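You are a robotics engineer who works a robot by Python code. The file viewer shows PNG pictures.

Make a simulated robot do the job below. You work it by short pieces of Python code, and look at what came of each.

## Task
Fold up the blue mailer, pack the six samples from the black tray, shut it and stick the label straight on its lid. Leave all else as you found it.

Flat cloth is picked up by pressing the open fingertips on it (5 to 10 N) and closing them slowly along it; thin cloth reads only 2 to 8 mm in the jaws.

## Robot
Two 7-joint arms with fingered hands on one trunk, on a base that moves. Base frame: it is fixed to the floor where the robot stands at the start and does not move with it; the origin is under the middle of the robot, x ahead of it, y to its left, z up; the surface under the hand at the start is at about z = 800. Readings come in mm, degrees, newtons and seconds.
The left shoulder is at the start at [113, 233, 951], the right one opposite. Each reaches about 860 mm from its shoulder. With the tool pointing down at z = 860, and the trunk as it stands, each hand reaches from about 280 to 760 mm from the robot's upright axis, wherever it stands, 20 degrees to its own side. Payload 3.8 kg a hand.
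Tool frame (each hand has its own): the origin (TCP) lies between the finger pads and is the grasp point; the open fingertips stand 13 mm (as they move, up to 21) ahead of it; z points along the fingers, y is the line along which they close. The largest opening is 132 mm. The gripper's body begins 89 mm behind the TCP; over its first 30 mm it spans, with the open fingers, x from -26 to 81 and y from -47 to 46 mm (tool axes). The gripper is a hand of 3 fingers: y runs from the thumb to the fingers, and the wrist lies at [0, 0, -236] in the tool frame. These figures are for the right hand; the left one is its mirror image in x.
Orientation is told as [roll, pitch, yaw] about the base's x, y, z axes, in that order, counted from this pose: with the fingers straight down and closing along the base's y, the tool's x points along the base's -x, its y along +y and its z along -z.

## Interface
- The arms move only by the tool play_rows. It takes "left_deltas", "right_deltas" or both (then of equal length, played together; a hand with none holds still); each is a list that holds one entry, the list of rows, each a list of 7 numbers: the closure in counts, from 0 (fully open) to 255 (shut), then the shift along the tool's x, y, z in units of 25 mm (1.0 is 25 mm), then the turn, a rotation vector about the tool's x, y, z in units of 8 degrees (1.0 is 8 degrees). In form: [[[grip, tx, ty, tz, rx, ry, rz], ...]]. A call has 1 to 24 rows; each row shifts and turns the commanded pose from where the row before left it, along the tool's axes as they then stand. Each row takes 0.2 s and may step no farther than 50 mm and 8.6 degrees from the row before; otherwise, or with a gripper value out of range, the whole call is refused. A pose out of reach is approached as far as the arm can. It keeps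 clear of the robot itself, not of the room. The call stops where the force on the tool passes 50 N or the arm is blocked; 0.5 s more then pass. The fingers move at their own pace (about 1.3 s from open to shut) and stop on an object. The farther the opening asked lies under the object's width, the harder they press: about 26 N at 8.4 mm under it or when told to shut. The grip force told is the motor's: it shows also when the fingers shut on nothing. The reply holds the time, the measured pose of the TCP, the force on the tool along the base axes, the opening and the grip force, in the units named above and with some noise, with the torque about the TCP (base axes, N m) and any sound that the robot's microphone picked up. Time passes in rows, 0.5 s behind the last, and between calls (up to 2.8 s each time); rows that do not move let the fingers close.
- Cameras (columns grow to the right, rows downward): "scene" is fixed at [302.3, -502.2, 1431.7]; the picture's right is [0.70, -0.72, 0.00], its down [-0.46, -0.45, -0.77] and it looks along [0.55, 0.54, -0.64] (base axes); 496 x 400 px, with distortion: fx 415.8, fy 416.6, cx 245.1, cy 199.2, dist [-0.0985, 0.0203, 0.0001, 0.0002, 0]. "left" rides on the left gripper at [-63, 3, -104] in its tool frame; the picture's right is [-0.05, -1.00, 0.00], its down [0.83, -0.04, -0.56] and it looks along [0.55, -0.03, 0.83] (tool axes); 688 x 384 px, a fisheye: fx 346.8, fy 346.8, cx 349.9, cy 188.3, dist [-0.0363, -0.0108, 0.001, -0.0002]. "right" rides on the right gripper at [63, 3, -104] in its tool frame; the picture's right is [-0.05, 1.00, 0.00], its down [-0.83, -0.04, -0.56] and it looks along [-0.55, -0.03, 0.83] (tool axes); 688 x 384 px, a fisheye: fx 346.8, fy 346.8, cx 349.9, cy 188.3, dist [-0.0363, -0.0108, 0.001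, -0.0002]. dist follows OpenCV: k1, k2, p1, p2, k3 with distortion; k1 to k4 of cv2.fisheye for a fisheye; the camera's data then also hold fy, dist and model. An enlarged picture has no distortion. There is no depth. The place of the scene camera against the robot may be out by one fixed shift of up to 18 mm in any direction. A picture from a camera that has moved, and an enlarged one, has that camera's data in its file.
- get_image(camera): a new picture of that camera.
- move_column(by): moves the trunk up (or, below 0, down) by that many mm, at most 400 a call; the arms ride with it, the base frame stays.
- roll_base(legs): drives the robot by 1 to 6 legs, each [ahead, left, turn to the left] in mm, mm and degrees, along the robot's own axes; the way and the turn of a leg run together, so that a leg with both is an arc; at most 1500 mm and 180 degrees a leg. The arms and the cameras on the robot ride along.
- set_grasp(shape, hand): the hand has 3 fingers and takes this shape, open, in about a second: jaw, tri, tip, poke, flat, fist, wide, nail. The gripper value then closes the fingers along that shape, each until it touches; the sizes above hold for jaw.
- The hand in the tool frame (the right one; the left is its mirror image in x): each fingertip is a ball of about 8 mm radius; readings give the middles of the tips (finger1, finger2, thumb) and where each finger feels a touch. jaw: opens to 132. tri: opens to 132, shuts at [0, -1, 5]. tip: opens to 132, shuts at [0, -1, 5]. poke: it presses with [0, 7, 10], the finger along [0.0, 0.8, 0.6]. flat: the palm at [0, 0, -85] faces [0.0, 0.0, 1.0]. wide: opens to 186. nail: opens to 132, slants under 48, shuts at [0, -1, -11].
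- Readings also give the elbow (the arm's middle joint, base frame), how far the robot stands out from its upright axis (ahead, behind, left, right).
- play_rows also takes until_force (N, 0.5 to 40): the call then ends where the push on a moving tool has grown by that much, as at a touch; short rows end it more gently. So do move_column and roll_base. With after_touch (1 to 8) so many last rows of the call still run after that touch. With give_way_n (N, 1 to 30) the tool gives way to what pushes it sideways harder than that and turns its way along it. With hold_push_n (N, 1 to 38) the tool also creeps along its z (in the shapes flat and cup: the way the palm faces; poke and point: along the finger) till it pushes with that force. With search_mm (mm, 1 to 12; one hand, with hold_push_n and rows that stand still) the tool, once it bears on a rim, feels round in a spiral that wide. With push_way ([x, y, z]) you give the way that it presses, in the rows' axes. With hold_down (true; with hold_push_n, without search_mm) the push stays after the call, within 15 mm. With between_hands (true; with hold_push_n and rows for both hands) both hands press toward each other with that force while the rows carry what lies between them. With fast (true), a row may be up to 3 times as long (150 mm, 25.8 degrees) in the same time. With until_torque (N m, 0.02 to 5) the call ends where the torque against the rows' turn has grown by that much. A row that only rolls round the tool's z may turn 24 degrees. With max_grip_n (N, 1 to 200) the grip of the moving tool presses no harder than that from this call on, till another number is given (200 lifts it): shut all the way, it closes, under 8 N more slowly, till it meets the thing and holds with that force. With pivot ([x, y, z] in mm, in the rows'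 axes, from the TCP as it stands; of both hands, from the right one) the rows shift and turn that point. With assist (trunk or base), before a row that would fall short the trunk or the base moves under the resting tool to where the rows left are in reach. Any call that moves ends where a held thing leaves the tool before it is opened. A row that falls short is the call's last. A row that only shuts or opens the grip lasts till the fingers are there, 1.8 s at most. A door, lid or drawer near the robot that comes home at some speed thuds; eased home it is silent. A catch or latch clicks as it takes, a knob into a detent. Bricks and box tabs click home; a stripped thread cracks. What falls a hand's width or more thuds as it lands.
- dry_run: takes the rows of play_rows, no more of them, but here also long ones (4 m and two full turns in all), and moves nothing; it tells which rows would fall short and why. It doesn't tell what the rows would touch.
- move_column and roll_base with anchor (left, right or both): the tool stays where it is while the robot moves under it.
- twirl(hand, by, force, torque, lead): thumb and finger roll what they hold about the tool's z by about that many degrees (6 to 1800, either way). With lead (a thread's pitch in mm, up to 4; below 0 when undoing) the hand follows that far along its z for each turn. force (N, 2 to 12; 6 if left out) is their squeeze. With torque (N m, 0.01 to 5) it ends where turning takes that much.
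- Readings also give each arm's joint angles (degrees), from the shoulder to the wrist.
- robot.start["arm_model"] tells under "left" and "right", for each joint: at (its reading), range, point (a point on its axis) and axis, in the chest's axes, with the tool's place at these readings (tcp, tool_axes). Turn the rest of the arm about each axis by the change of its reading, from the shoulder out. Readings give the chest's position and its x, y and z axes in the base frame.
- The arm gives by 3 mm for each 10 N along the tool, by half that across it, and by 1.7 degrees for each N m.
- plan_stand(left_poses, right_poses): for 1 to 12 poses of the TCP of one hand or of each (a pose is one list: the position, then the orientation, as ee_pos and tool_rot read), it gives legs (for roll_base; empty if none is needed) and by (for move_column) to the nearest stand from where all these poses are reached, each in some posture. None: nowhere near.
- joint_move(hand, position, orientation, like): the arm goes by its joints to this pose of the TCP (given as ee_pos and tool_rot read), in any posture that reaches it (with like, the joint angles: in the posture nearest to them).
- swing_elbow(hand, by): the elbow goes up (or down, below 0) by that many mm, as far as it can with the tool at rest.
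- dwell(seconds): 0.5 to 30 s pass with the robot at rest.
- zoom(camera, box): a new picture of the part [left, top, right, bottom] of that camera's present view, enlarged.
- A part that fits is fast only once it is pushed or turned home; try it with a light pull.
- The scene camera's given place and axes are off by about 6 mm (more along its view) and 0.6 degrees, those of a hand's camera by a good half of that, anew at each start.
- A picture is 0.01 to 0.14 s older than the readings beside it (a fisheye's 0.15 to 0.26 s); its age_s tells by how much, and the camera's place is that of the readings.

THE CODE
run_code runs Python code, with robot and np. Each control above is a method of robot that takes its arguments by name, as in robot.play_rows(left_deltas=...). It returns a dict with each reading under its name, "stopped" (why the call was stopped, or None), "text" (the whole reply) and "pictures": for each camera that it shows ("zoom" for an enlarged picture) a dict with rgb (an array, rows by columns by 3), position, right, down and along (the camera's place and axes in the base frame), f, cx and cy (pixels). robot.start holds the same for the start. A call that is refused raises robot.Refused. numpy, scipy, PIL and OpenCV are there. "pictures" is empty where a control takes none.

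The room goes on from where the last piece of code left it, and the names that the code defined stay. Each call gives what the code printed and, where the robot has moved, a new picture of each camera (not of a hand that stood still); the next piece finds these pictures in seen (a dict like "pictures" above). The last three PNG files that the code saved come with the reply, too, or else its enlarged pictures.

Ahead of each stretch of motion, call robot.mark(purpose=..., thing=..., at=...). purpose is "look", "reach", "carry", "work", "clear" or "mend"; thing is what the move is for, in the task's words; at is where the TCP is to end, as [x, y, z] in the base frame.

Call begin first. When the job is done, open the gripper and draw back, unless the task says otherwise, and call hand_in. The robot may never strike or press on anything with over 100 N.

Request:
begin()

```text
The code runs in /workdir/runs/start0.
clock: 0.0
left_ee_pos: [400.4, 325.0, 952.1]
left_tool_rot: [-0.1, 0.0, 0.0]
left_contact_force: [0.2, -0.5, 0.3]
left_torque: [0.03, 0.0, 0.01]
left_gripper_width: 131.9
left_finger_force: 0.0
left_shape: jaw
left_fingertips: [[-12.0, 74.4, 5.3], [11.3, 73.9, 4.7], [-0.6, -74.7, 3.3]]
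left_joint angles: [131.5, 101.1, -55.9, 114.9, -58.8, 115.2, -36.6]
left_elbow: [224.2, 522.1, 1047.3]
right_ee_pos: [439.4, -24.3, 958.5]
right_tool_rot: [0.0, 0.0, 0.1]
right_contact_force: [0.0, 0.2, -0.8]
right_torque: [-0.01, 0.02, 0.01]
right_gripper_width: 132.0
right_finger_force: 0.0
right_shape: jaw
right_fingertips: [[11.8, 73.7, 5.1], [-11.5, 73.8, 4.6], [0.5, -75.4, 4.3]]
right_joint angles: [138.4, 45.3, -53.9, 97.1, 111.6, -115.2, 0.7]
right_elbow: [413.8, -289.2, 1058.4]
trunk travel left (down, up): [-240.0, 242.0]
robot x, y, heading: [1.9, -0.4, -0.3]
stands out: [501.0, 299.0, 589.0, 356.0]
chest position: [65.5, 1.4, 945.7]
chest axes: [[0.81, 0.0, -0.5864], [0.0, 1.0, 0.0], [0.5864, 0.0, 0.81]]
at 0 s; pictures: scene, right, left
```

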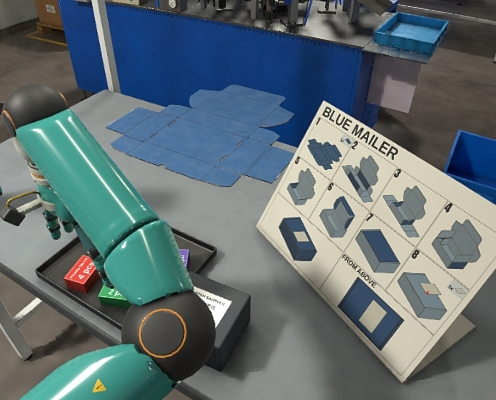

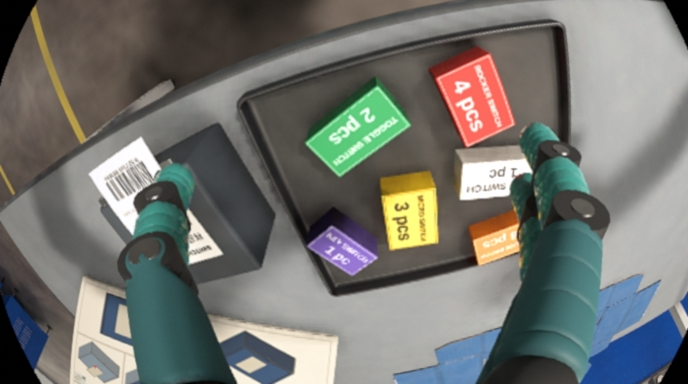

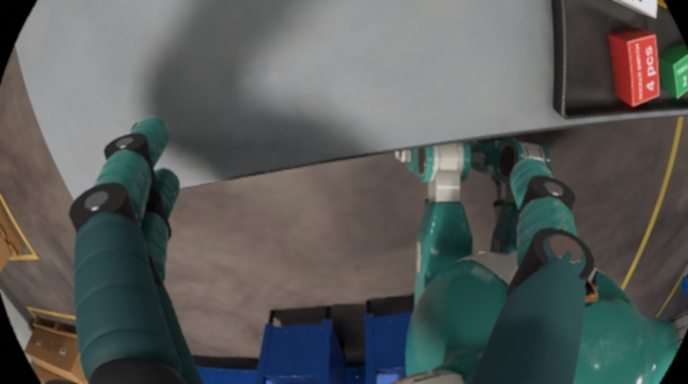

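```python
import numpy as np, cv2, json
from PIL import Image
print(robot.start.keys())
for k,v in robot.start.items():
    if k not in ('pictures','text'): print(k, v)
for c,p in robot.start['pictures'].items():
    print(c,{k:(v if k!='rgb' else v.shape) for k,v in p.items()})
def save(p,name,sc=1):
    im=Image.fromarray(p['rgb'])
    if sc!=1: im=im.resize((int(im.width*sc),int(im.height*sc)),Image.LANCZOS)
    im.save(name)
z=robot.zoom(camera='scene',box=[250,90,496,390]); save(z['pictures']['zoom'],'card.png')
print(z['text'], z['pictures']['zoom']['rgb'].shape)
z2=robot.zoom(camera='scene',box=[95,70,305,200]); save(z2['pictures']['zoom'],'mailer.png')
print({k:(v if k!='rgb' else v.shape) for k,v in z2['pictures']['zoom'].items()})
```

```text
dict_keys(['stopped', 'text', 'clock', 'left_ee_pos', 'left_tool_rot', 'left_contact_force', 'left_torque', 'left_gripper_width', 'left_finger_force', 'left_shape', 'left_fingertips', 'left_joint angles', 'left_elbow', 'right_ee_pos', 'right_tool_rot', 'right_contact_force', 'right_torque', 'right_gripper_width', 'right_finger_force', 'right_shape', 'right_fingertips', 'right_joint angles', 'right_elbow', 'trunk travel left (down, up)', 'robot x, y, heading', 'stands out', 'chest position', 'chest axes', 'pictures', 'arm_model'])
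stopped None
clock 0.0
left_ee_pos [400.4, 325.0, 952.1]
left_tool_rot [-0.1, 0.0, 0.0]
left_contact_force [0.2, -0.5, 0.3]
left_torque [0.03, 0.0, 0.01]
left_gripper_width 131.9
left_finger_force 0.0
left_shape jaw
left_fingertips [[-12.0, 74.4, 5.3], [11.3, 73.9, 4.7], [-0.6, -74.7, 3.3]]
left_joint angles [131.5, 101.1, -55.9, 114.9, -58.8, 115.2, -36.6]
left_elbow [224.2, 522.1, 1047.3]
right_ee_pos [439.4, -24.3, 958.5]
right_tool_rot [0.0, 0.0, 0.1]
right_contact_force [0.0, 0.2, -0.8]
right_torque [-0.01, 0.02, 0.01]
right_gripper_width 132.0
right_finger_force 0.0
right_shape jaw
right_fingertips [[11.8, 73.7, 5.1], [-11.5, 73.8, 4.6], [0.5, -75.4, 4.3]]
right_joint angles [138.4, 45.3, -53.9, 97.1, 111.6, -115.2, 0.7]
right_elbow [413.8, -289.2, 1058.4]
trunk travel left (down, up) [-240.0, 242.0]
robot x, y, heading [1.9, -0.4, -0.3]
stands out [501.0, 299.0, 589.0, 356.0]
chest position [65.5, 1.4, 945.7]
chest axes [[0.81, 0.0, -0.5864], [0.0, 1.0, 0.0], [0.5864, 0.0, 0.81]]
arm_model {'left': {'at': [131.54, 101.08, -55.86, 114.94, -58.79, 115.16, -36.56], 'range': [[-66.0, 170.0], [-23.0, 147.0], [-147.0, 147.0], [2.0, 144.0], [-164.0, 164.0], [-115.0, 115.0], [-172.0, 172.0]], 'point': [[20.0, 173.9, 0.0], [35.3, 232.9, 32.4], [43.0, 322.7, 67.4], [68.2, 521.5, 175.4], [91.2, 472.6, 259.2], [129.1, 325.5, 392.9], [161.4, 325.5, 348.3]], 'axis': [[0.0, -0.9553, -0.2955], [-0.6631, -0.2212, 0.7151], [-0.0797, -0.9291, -0.3613], [0.9665, 0.0166, -0.256], [-0.1875, 0.7269, -0.6607], [0.6505, 0.5958, 0.471], [-0.5864, 0.0, 0.81]], 'slides': [False, False, False, False, False, False, False], 'tcp': [267.8, 325.5, 201.5], 'tool_axes': [[-0.81, -0.0003, -0.5864], [-0.0002, 1.0, -0.0002], [0.5864, 0.0, -0.81]]}, 'right': {'at': [138.43, 45.34, -53.87, 97.11, 111.62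, -115.16, 0.72], 'range': [[-66.0, 170.0], [-23.0, 147.0], [-147.0, 147.0], [2.0, 144.0], [-164.0, 164.0], [-115.0, 115.0], [-172.0, 172.0]], 'point': [[20.0, -173.9, 0.0], [33.5, -232.4, 34.1], [90.1, -257.1, 108.5], [216.6, -288.8, 295.1], [208.4, -206.9, 351.4], [156.0, -23.8, 419.6], [188.3, -23.8, 375.1]], 'axis': [[0.0, -0.9553, 0.2955], [0.7481, -0.1961, -0.6339], [0.5851, -0.2559, 0.7696], [-0.7889, -0.3997, 0.4668], [-0.2591, 0.9051, 0.3371], [0.8087, 0.0125, 0.588], [0.5881, -0.0002, -0.8088]], 'slides': [False, False, False, False, False, False, False], 'tcp': [295.0, -23.8, 228.4], 'tool_axes': [[-0.8088, 0.0, -0.5881], [0.0002, 1.0, -0.0002], [0.5881, -0.0002, -0.8088]]}}
scene {'position': array([ 302.3, -502.2, 1431.7]), 'right': array([ 0.6976, -0.7164,  0.    ]), 'down': array([-0.458, -0.446, -0.769]), 'along': array([ 0.5509,  0.5365, -0.6392]), 'f': 415.8, 'cx': 245.1, 'cy': 199.2, 'fy': 416.6, 'dist': array([-0.0985,  0.0203,  0.0001,  0.0002,  0.    ]), 'model': 'radial', 'age_s': 0.094, 'rgb': (400, 496, 3)}
right {'position': array([ 374.5,  -19.5, 1060.9]), 'right': array([5.090e-02, 9.987e-01, 1.000e-04]), 'down': array([ 0.8293, -0.0423,  0.5572]), 'along': array([ 0.5564, -0.0282, -0.8304]), 'f': 346.8, 'cx': 349.9, 'cy': 188.3, 'fy': 346.8, 'dist': array([-0.0363, -0.0108,  0.001 , -0.0002]), 'model': 'fisheye', 'age_s': 0.194, 'rgb': (384, 688, 3)}
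left {'position': array([ 464.4,  330.1, 1057.2]), 'right': array([ 5.320e-02, -9.986e-01,  7.000e-04]), 'down': array([-0.8303, -0.0438,  0.5556]), 'along': array([-0.5548, -0.0302, -0.8315]), 'f': 346.8, 'cx': 349.9, 'cy': 188.3, 'fy': 346.8, 'dist': array([-0.0363, -0.0108,  0.001 , -0.0002]), 'model': 'fisheye', 'age_s': 0.217, 'rgb': (384, 688, 3)}
1.25 times; it has an f, cx and cy of its own (394, 496, 3)
{'position': array([ 302.3, -502.2, 1431.7]), 'right': array([ 0.6976, -0.7164,  0.    ]), 'down': array([-0.458, -0.446, -0.769]), 'along': array([ 0.5509,  0.5365, -0.6392]), 'f': 963.0, 'cx': 355.5, 'cy': 348.8, 'age_s': 0.094, 'rgb': (394, 496, 3)}
at 0 s; pictures: card.png, mailer.png
```

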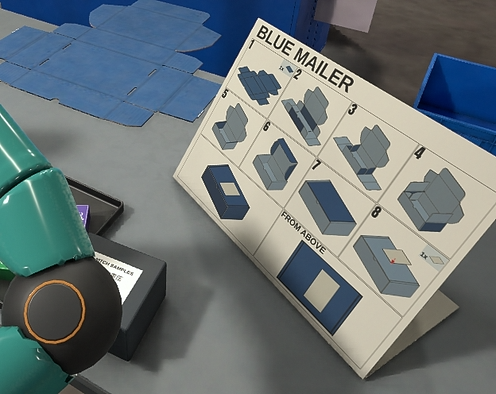

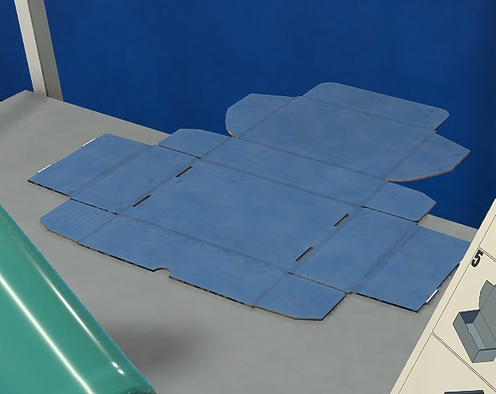

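```python
def zm(cam,box,name,sc=2):
    z=robot.zoom(camera=cam,box=box); p=z['pictures']['zoom']; save(p,name,sc); return p
a=zm('scene',[280,110,390,210],'c1.png')
b=zm('scene',[370,170,490,280],'c2.png')
c=zm('scene',[270,190,380,280],'c3.png')
```

```text
at 0 s; pictures: c1.png, c2.png, c3.png
```

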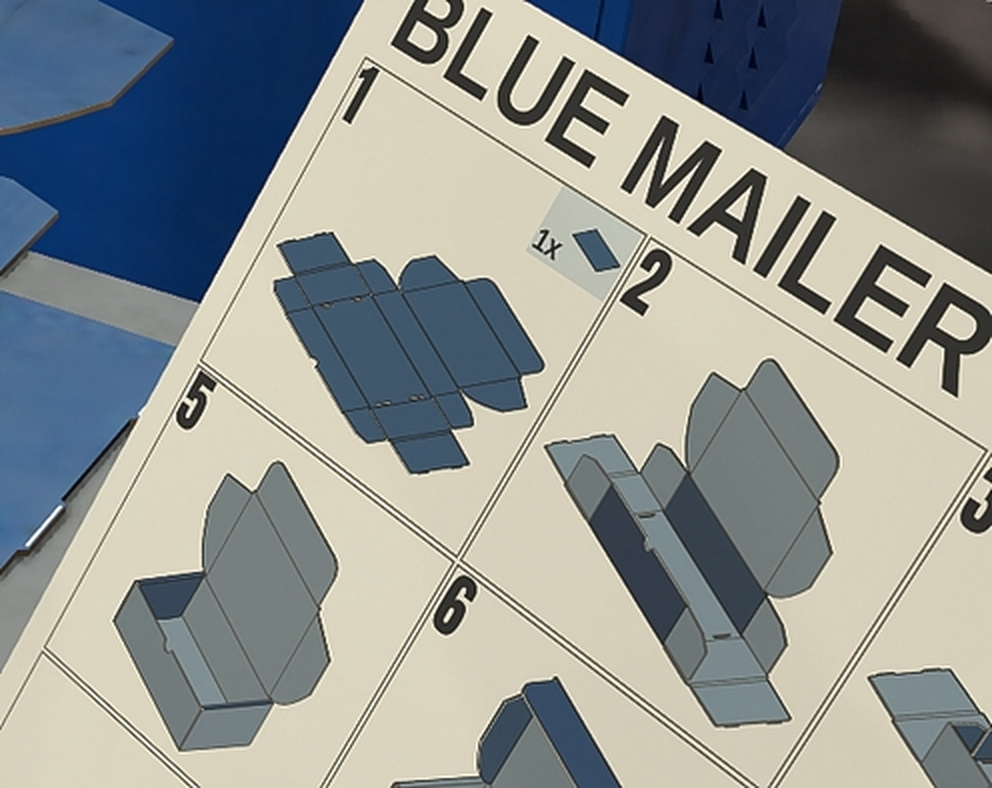

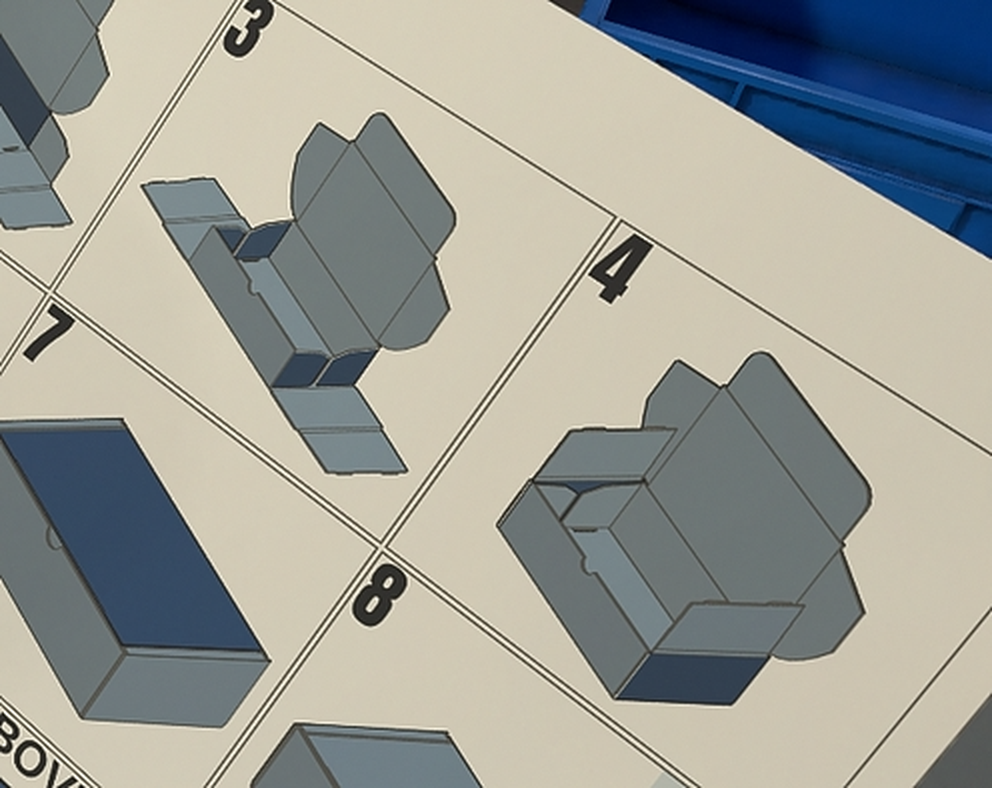

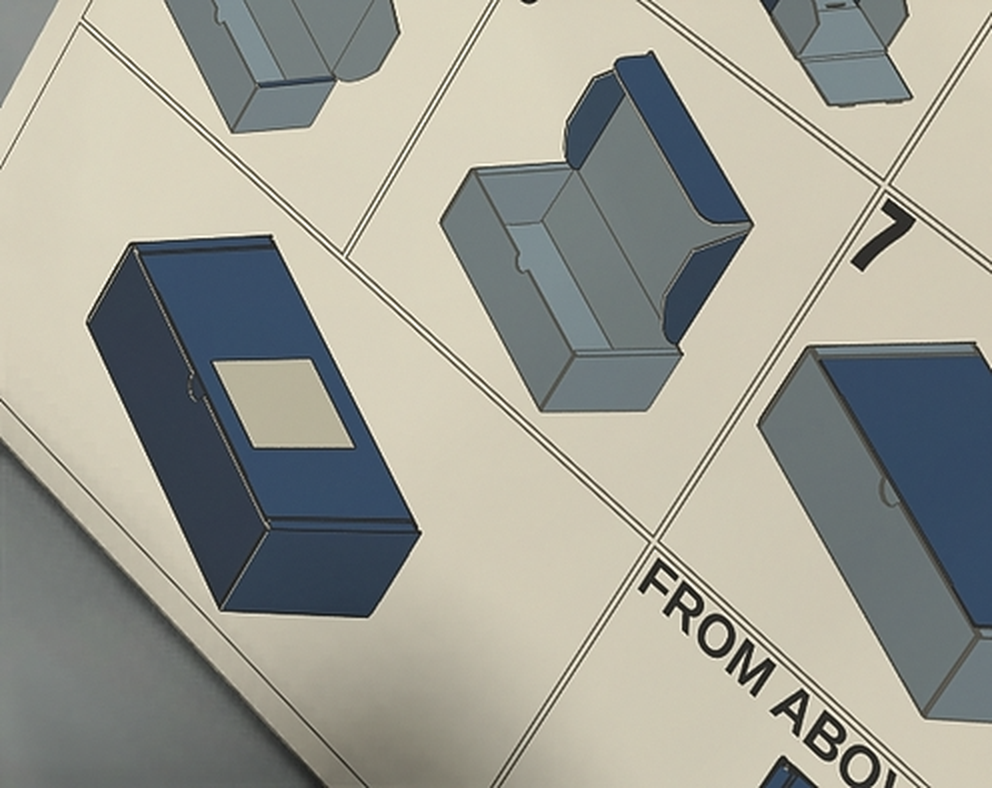

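```python
a=zm('scene',[325,255,425,355],'c4.png')
b=zm('scene',[385,245,480,330],'c5.png')
c=zm('scene',[330,145,420,240],'c6.png')
```

```text
at 0 s; pictures: c4.png, c5.png, c6.png
```

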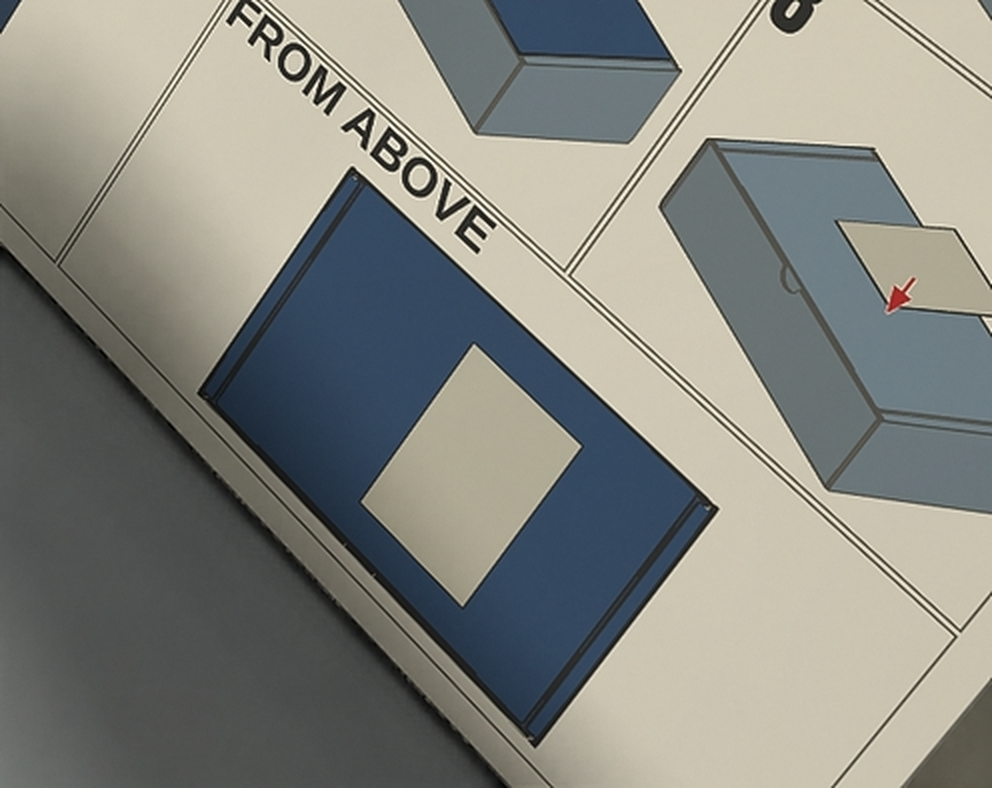

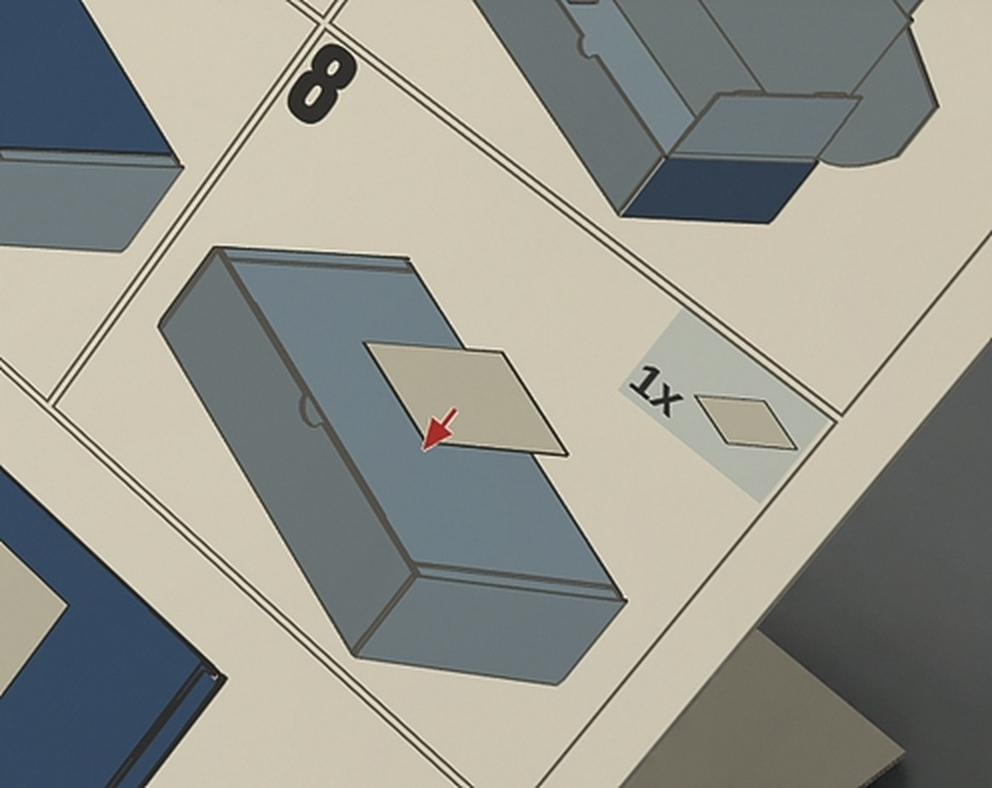

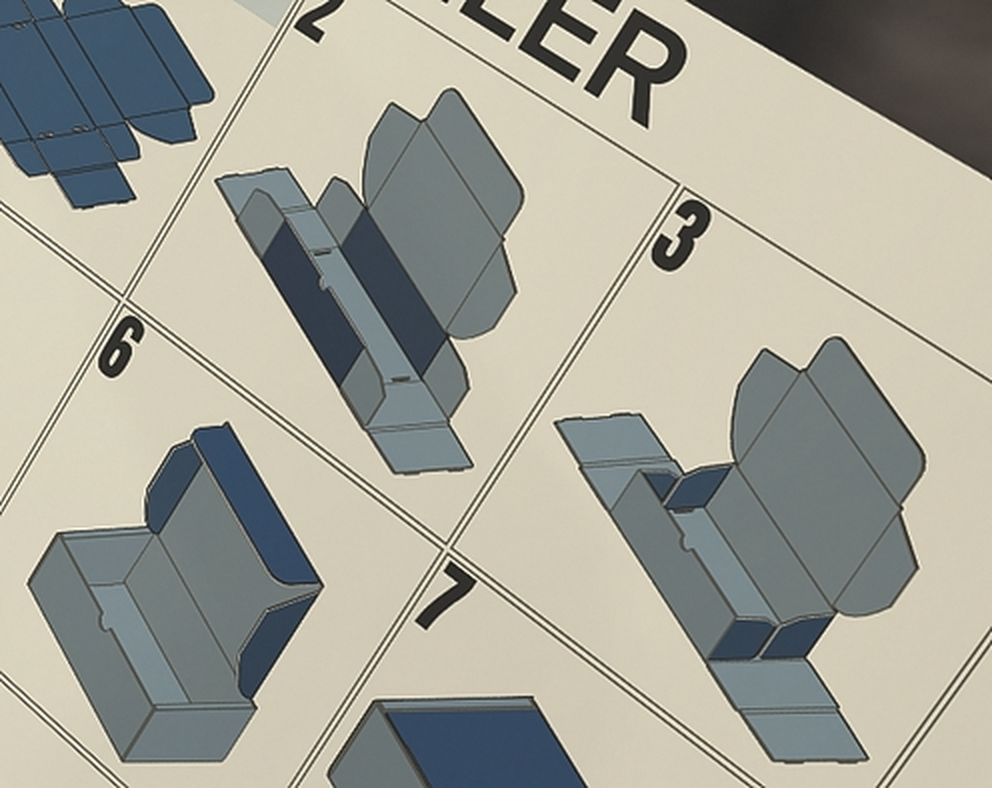

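```python
from scipy.spatial.transform import Rotation as Rot
def project(p,P):
    P=np.atleast_2d(np.array(P,float)); d=P-np.array(p['position'])
    x=d@np.array(p['right']); y=d@np.array(p['down']); z=d@np.array(p['along'])
    m=p.get('model'); fy=p.get('fy',p['f'])
    if m=='fisheye':
        r=np.hypot(x,y); th=np.arctan2(r,z); k=p['dist']
        td=th*(1+k[0]*th**2+k[1]*th**4+k[2]*th**6+k[3]*th**8); s=td/np.maximum(r,1e-9)
        u=x*s; v=y*s
        u=np.where(th>1.35,1e4,u)
    elif m=='radial':
        a=x/z;b=y/z;k=p['dist'];r2=a*a+b*b;s=1+k[0]*r2+k[1]*r2**2+k[4]*r2**3
        u=a*s+2*k[2]*a*b+k[3]*(r2+2*a*a); v=b*s+k[2]*(r2+2*b*b)+2*k[3]*a*b
    else:
        u=x/z;v=y/z
        u=np.where(z<=0,1e4,u)
    return np.stack([p['cx']+p['f']*u,p['cy']+fy*v],1)
def ray(p,uv):
    u=(uv[0]-p['cx'])/p['f']; v=(uv[1]-p['cy'])/p.get('fy',p['f']); m=p.get('model')
    if m=='fisheye':
        td=np.hypot(u,v); th=td;k=p['dist']
        for _ in range(30): th=td/(1+k[0]*th**2+k[1]*th**4+k[2]*th**6+k[3]*th**8)
        d=np.array([np.sin(th)*u/max(td,1e-9),np.sin(th)*v/max(td,1e-9),np.cos(th)])
    elif m=='radial':
        a,b=u,v;k=p['dist']
        for _ in range(30):
            r2=a*a+b*b;s=1+k[0]*r2+k[1]*r2**2; a=u/s;b=v/s
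        d=np.array([a,b,1])
    else: d=np.array([u,v,1])
    w=d[0]*np.array(p['right'])+d[1]*np.array(p['down'])+d[2]*np.array(p['along'])
    return w/np.linalg.norm(w)
def onz(p,uv,z):
    w=ray(p,uv); o=np.array(p['position']); return o+w*(z-o[2])/w[2]
def tri(obs):
    A=np.zeros((3,3));b=np.zeros(3)
    for p,uv in obs:
        w=ray(p,uv);M=np.eye(3)-np.outer(w,w);A+=M;b+=M@np.array(p['position'])
    X=np.linalg.solve(A,b)
    return X,[float(np.linalg.norm(np.cross(X-np.array(p['position']),ray(p,uv)))) for p,uv in obs]
def topview(ps,x0,x1,y0,y1,z,res=0.7,grid=50):
    # up = +x, left = +y
    xs=np.arange(x1,x0,-res); ys=np.arange(y1,y0,-res)
    X,Y=np.meshgrid(xs,ys,indexing='ij'); P=np.stack([X.ravel(),Y.ravel(),np.full(X.size,z)],1)
    out=np.zeros(X.shape+(3,),np.uint8)
    for p in ps:
        uv=project(p,P).astype(np.float32); h,w=p['rgb'].shape[:2]
        mx=uv[:,0].reshape(X.shape);my=uv[:,1].reshape(X.shape)
        im=cv2.remap(p['rgb'],mx,my,cv2.INTER_CUBIC)
        ok=(mx>1)&(mx<w-2)&(my>1)&(my<h-2); out[ok]=im[ok]
    if grid:
        for x in np.arange(np.ceil(x0/grid)*grid,x1,grid):
            r=int(round((x1-x)/res)); cv2.line(out,(0,r),(12,r),(255,255,0),1); cv2.putText(out,str(int(x)),(14,r+4),0,0.4,(255,255,0),1)
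            for y in np.arange(np.ceil(y0/grid)*grid,y1,grid):
                c=int(round((y1-y)/res)); cv2.drawMarker(out,(c,r),(255,255,0),0,5,1)
        for y in np.arange(np.ceil(y0/grid)*grid,y1,grid):
            c=int(round((y1-y)/res)); cv2.putText(out,str(int(y)),(c-12,12),0,0.4,(255,255,0),1)
    return out
def zp(cam,box): return robot.zoom(camera=cam,box=box)['pictures']['zoom']
S0=robot.start['pictures']['scene']; R0=robot.start['pictures']['right']; L0=robot.start['pictures']['left']
tiles=[zp('scene',[x,y,x+83,y+66]) for x in (95,160,225) for y in (72,130)]
tv=topview([S0]+tiles,250,1150,-450,750,800,res=1.1)
Image.fromarray(tv).save('top.png')
tv=topview([R0],250,1150,-450,750,800,res=1.1)
Image.fromarray(tv).save('topR.png')
tv=topview([L0],100,800,-200,800,800,res=1.1)
Image.fromarray(tv).save('topL.png')
```

```text
at 0 s; pictures: top.png, topR.png, topL.png
```

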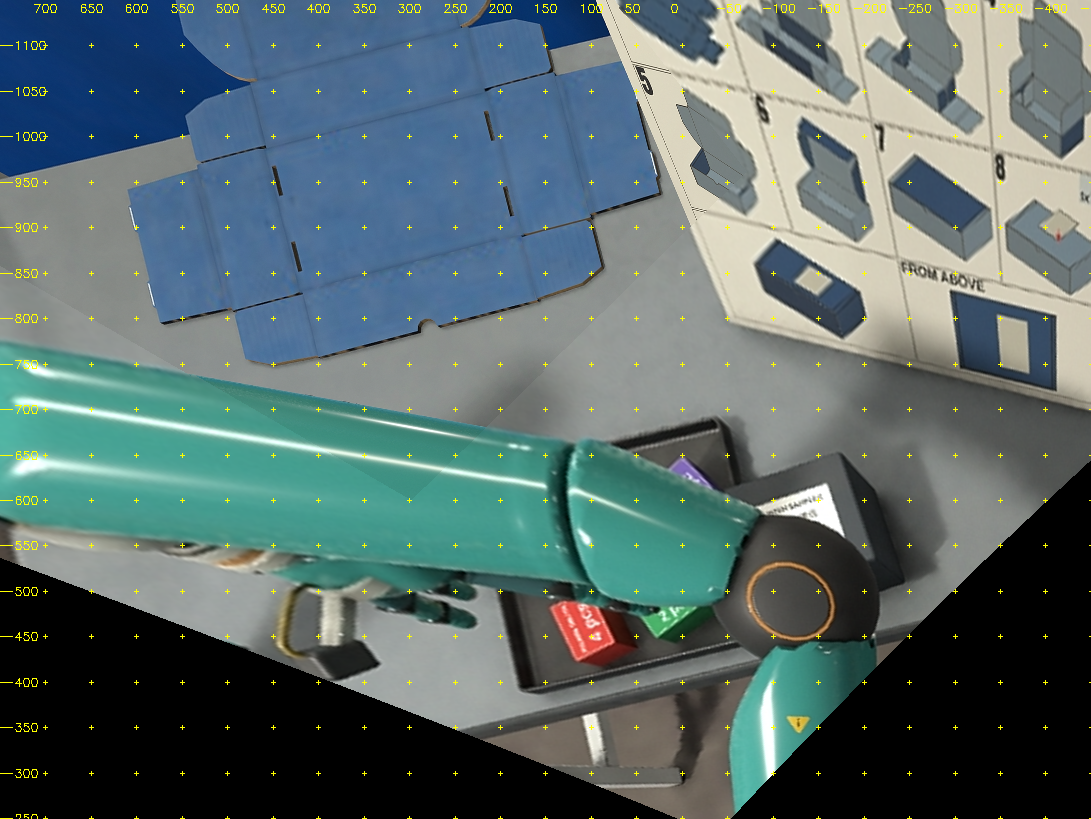

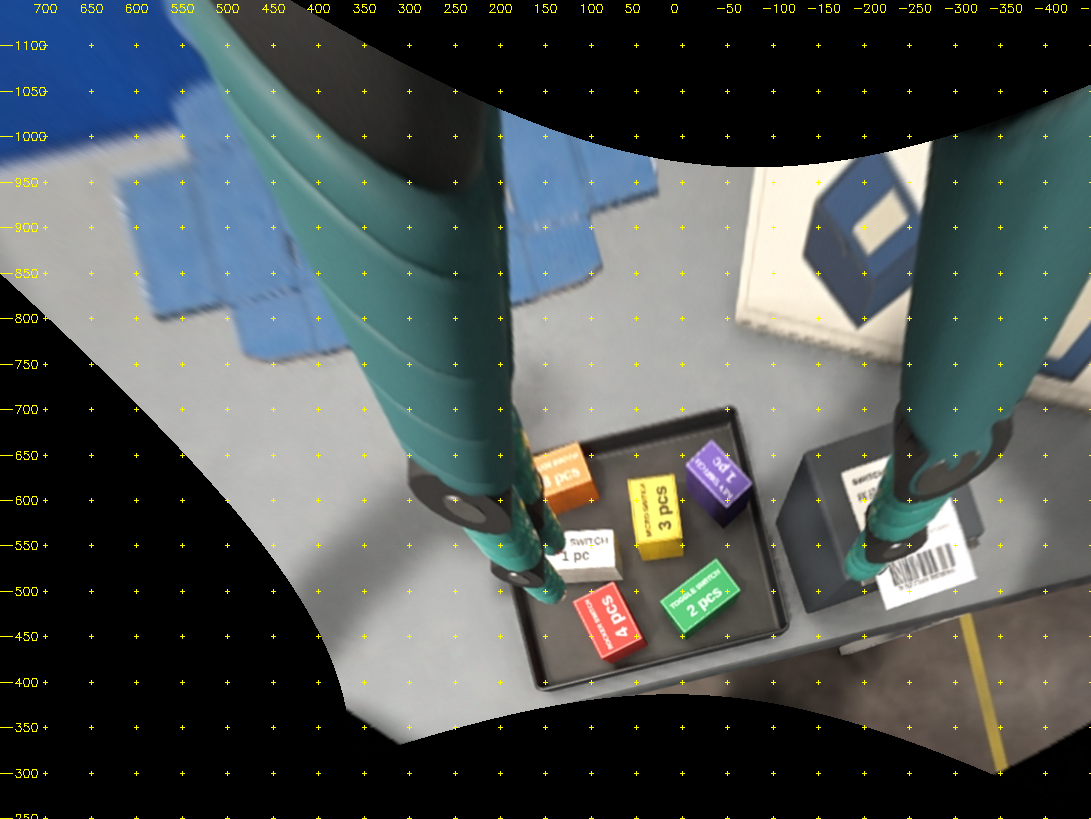

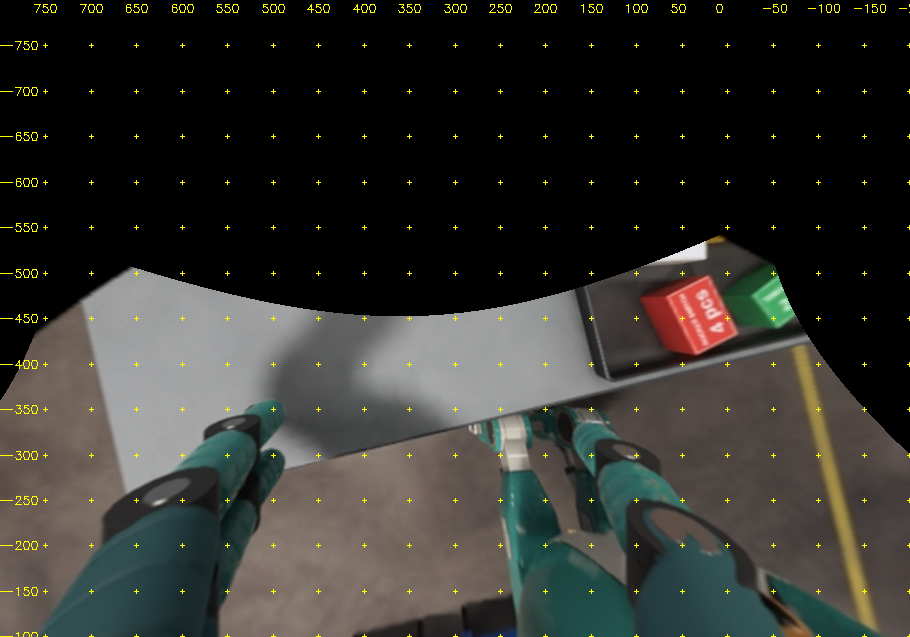

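```python
t1=zm('scene',[100,95,183,161],'m1.png'); t2=zm('scene',[180,135,263,201],'m2.png'); t3=zm('scene',[215,85,298,151],'m3.png')
```

```text
at 0 s; pictures: m1.png, m2.png, m3.png
```

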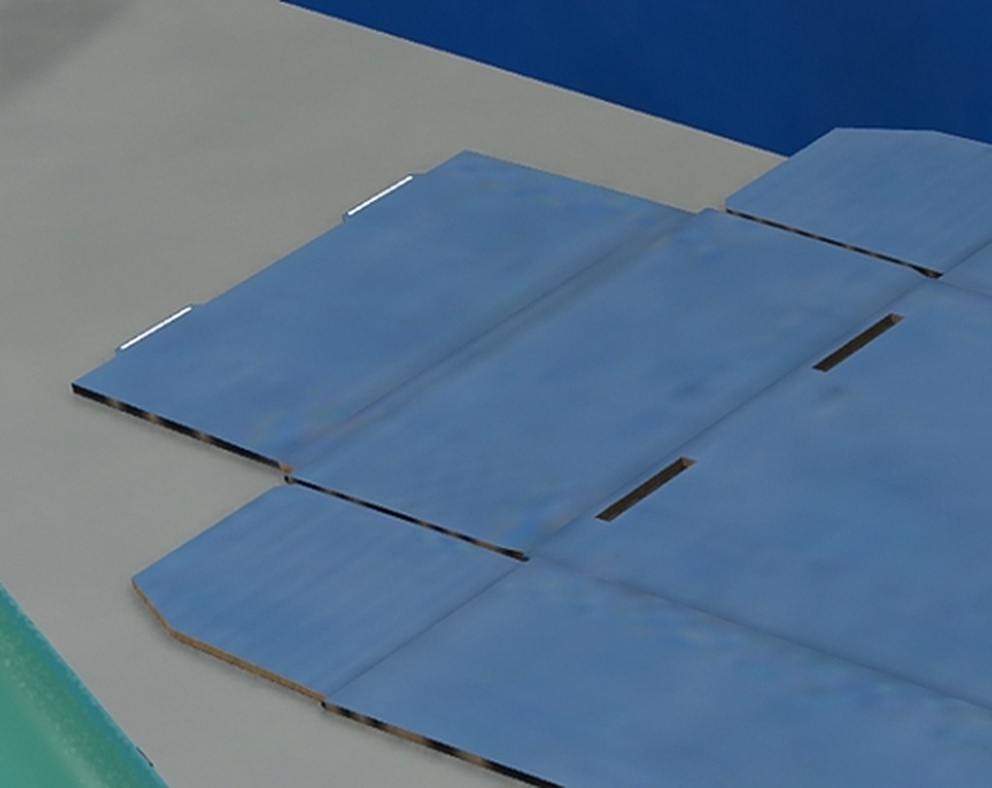

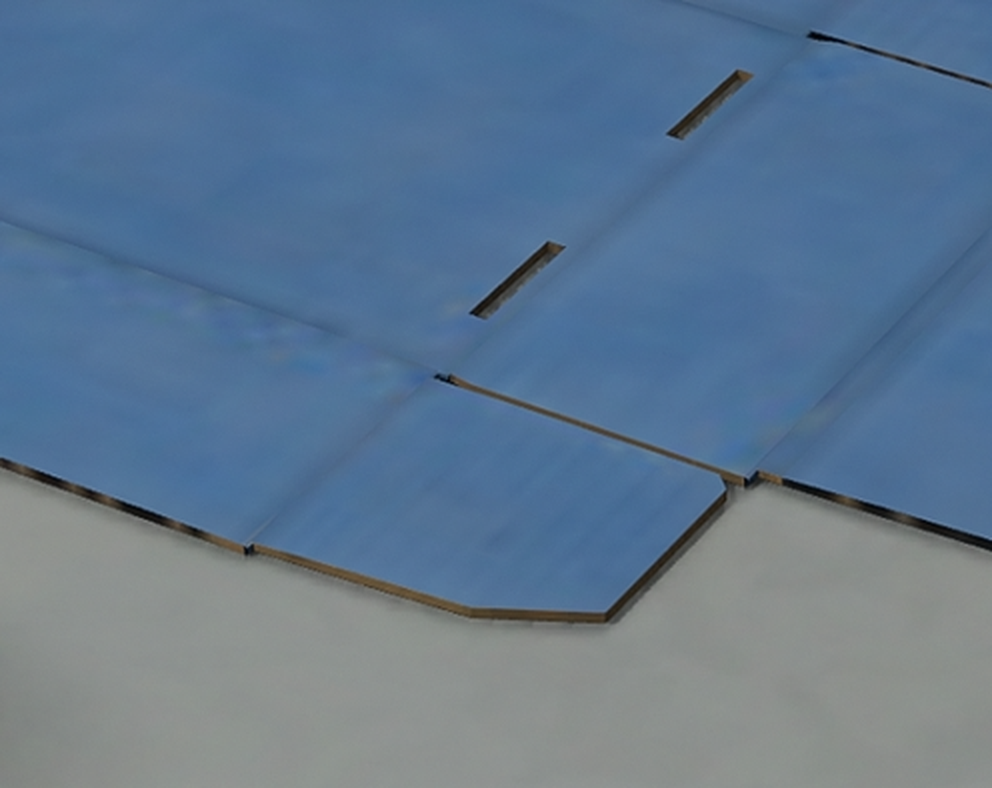

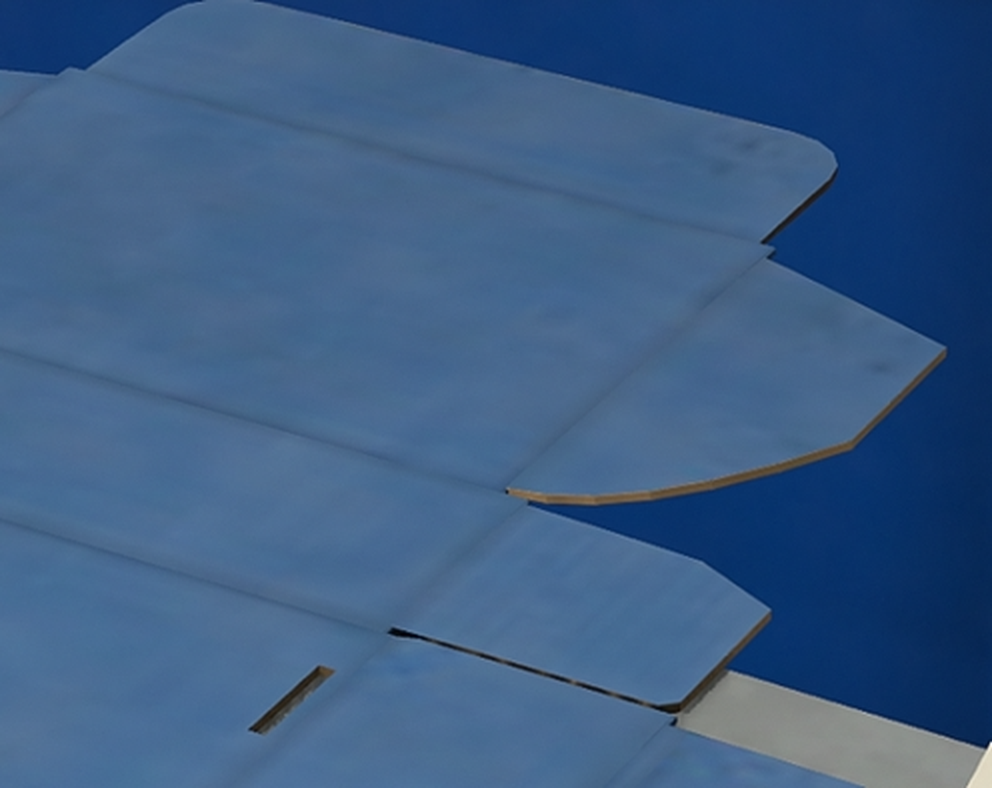

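```python
def topview2(ps,org,ang,u0,u1,v0,v1,z,res=0.7,grid=50):
    c,s=np.cos(np.radians(ang)),np.sin(np.radians(ang))
    us=np.arange(u1,u0,-res); vs=np.arange(v1,v0,-res)
    U,V=np.meshgrid(us,vs,indexing='ij'); X=org[0]+U*c-V*s; Y=org[1]+U*s+V*c
    P=np.stack([X.ravel(),Y.ravel(),np.full(X.size,z)],1)
    out=np.zeros(X.shape+(3,),np.uint8)
    for p in ps:
        uv=project(p,P).astype(np.float32); h,w=p['rgb'].shape[:2]
        mx=uv[:,0].reshape(X.shape);my=uv[:,1].reshape(X.shape)
        im=cv2.remap(p['rgb'],mx,my,cv2.INTER_CUBIC)
        ok=(mx>1)&(mx<w-2)&(my>1)&(my<h-2); out[ok]=im[ok]
    if grid:
        for x in np.arange(np.ceil(u0/grid)*grid,u1,grid):
            r=int(round((u1-x)/res)); cv2.putText(out,str(int(x)),(2,r+4),0,0.4,(255,255,0),1)
            for y in np.arange(np.ceil(v0/grid)*grid,v1,grid):
                cc=int(round((v1-y)/res)); cv2.drawMarker(out,(cc,r),(255,255,0),0,5,1)
        for y in np.arange(np.ceil(v0/grid)*grid,v1,grid):
            cc=int(round((v1-y)/res)); cv2.putText(out,str(int(y)),(cc-12,12),0,0.4,(255,255,0),1)
    return out
tiles=[zp('scene',[x,y,x+83,y+66]) for x in (95,160,225) for y in (72,130)]
tv=topview2([S0]+tiles,(940,318),14,-200,420,-320,320,803,res=0.55)
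Image.fromarray(tv).save('top.png')
```

```text
at 0 s; pictures: top.png
```

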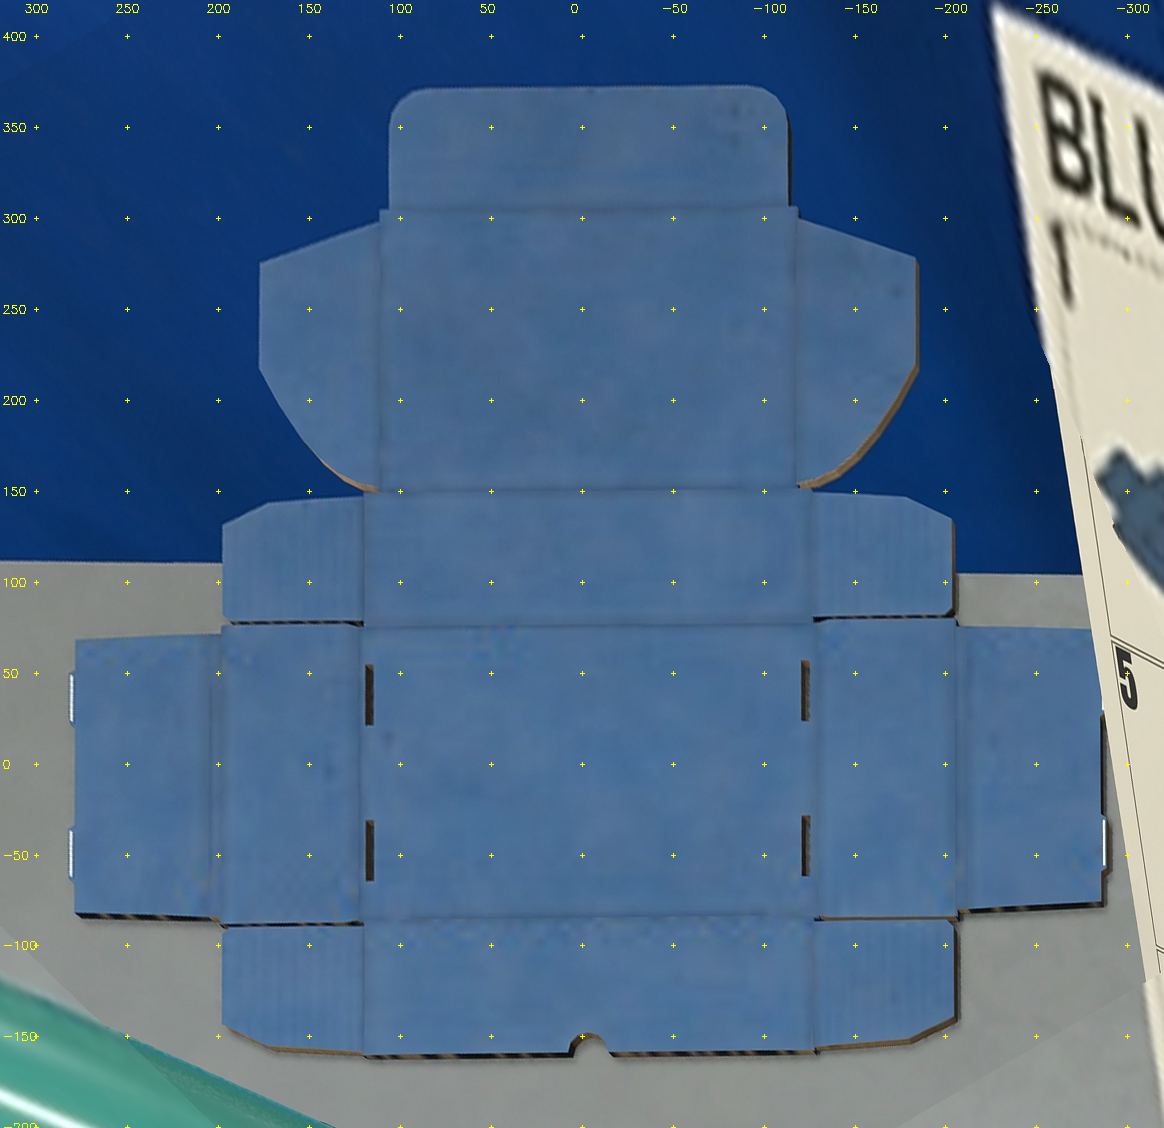

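```python
a=zm('left',[360,100,688,384],'l1.png',1.6)
b=zm('right',[280,30,580,300],'r1.png',1.6)
c=zm('right',[70,110,300,300],'r2.png',1.6)
Rz_samples=b; Rz_label=c
print(b['rgb'].shape)
for uv in [(85,93),(70,72),(235,135)]: print(uv,onz(S0,uv,0))
```

```text
(688, 688, 3)
(85, 93) [1593.19363229 2545.12986497    0.        ]
(70, 72) [1715.17433379 3045.46386276    0.        ]
(235, 135) [1965.79421653 1211.29728028    0.        ]
at 0 s; pictures: l1.png, r1.png, r2.png
```

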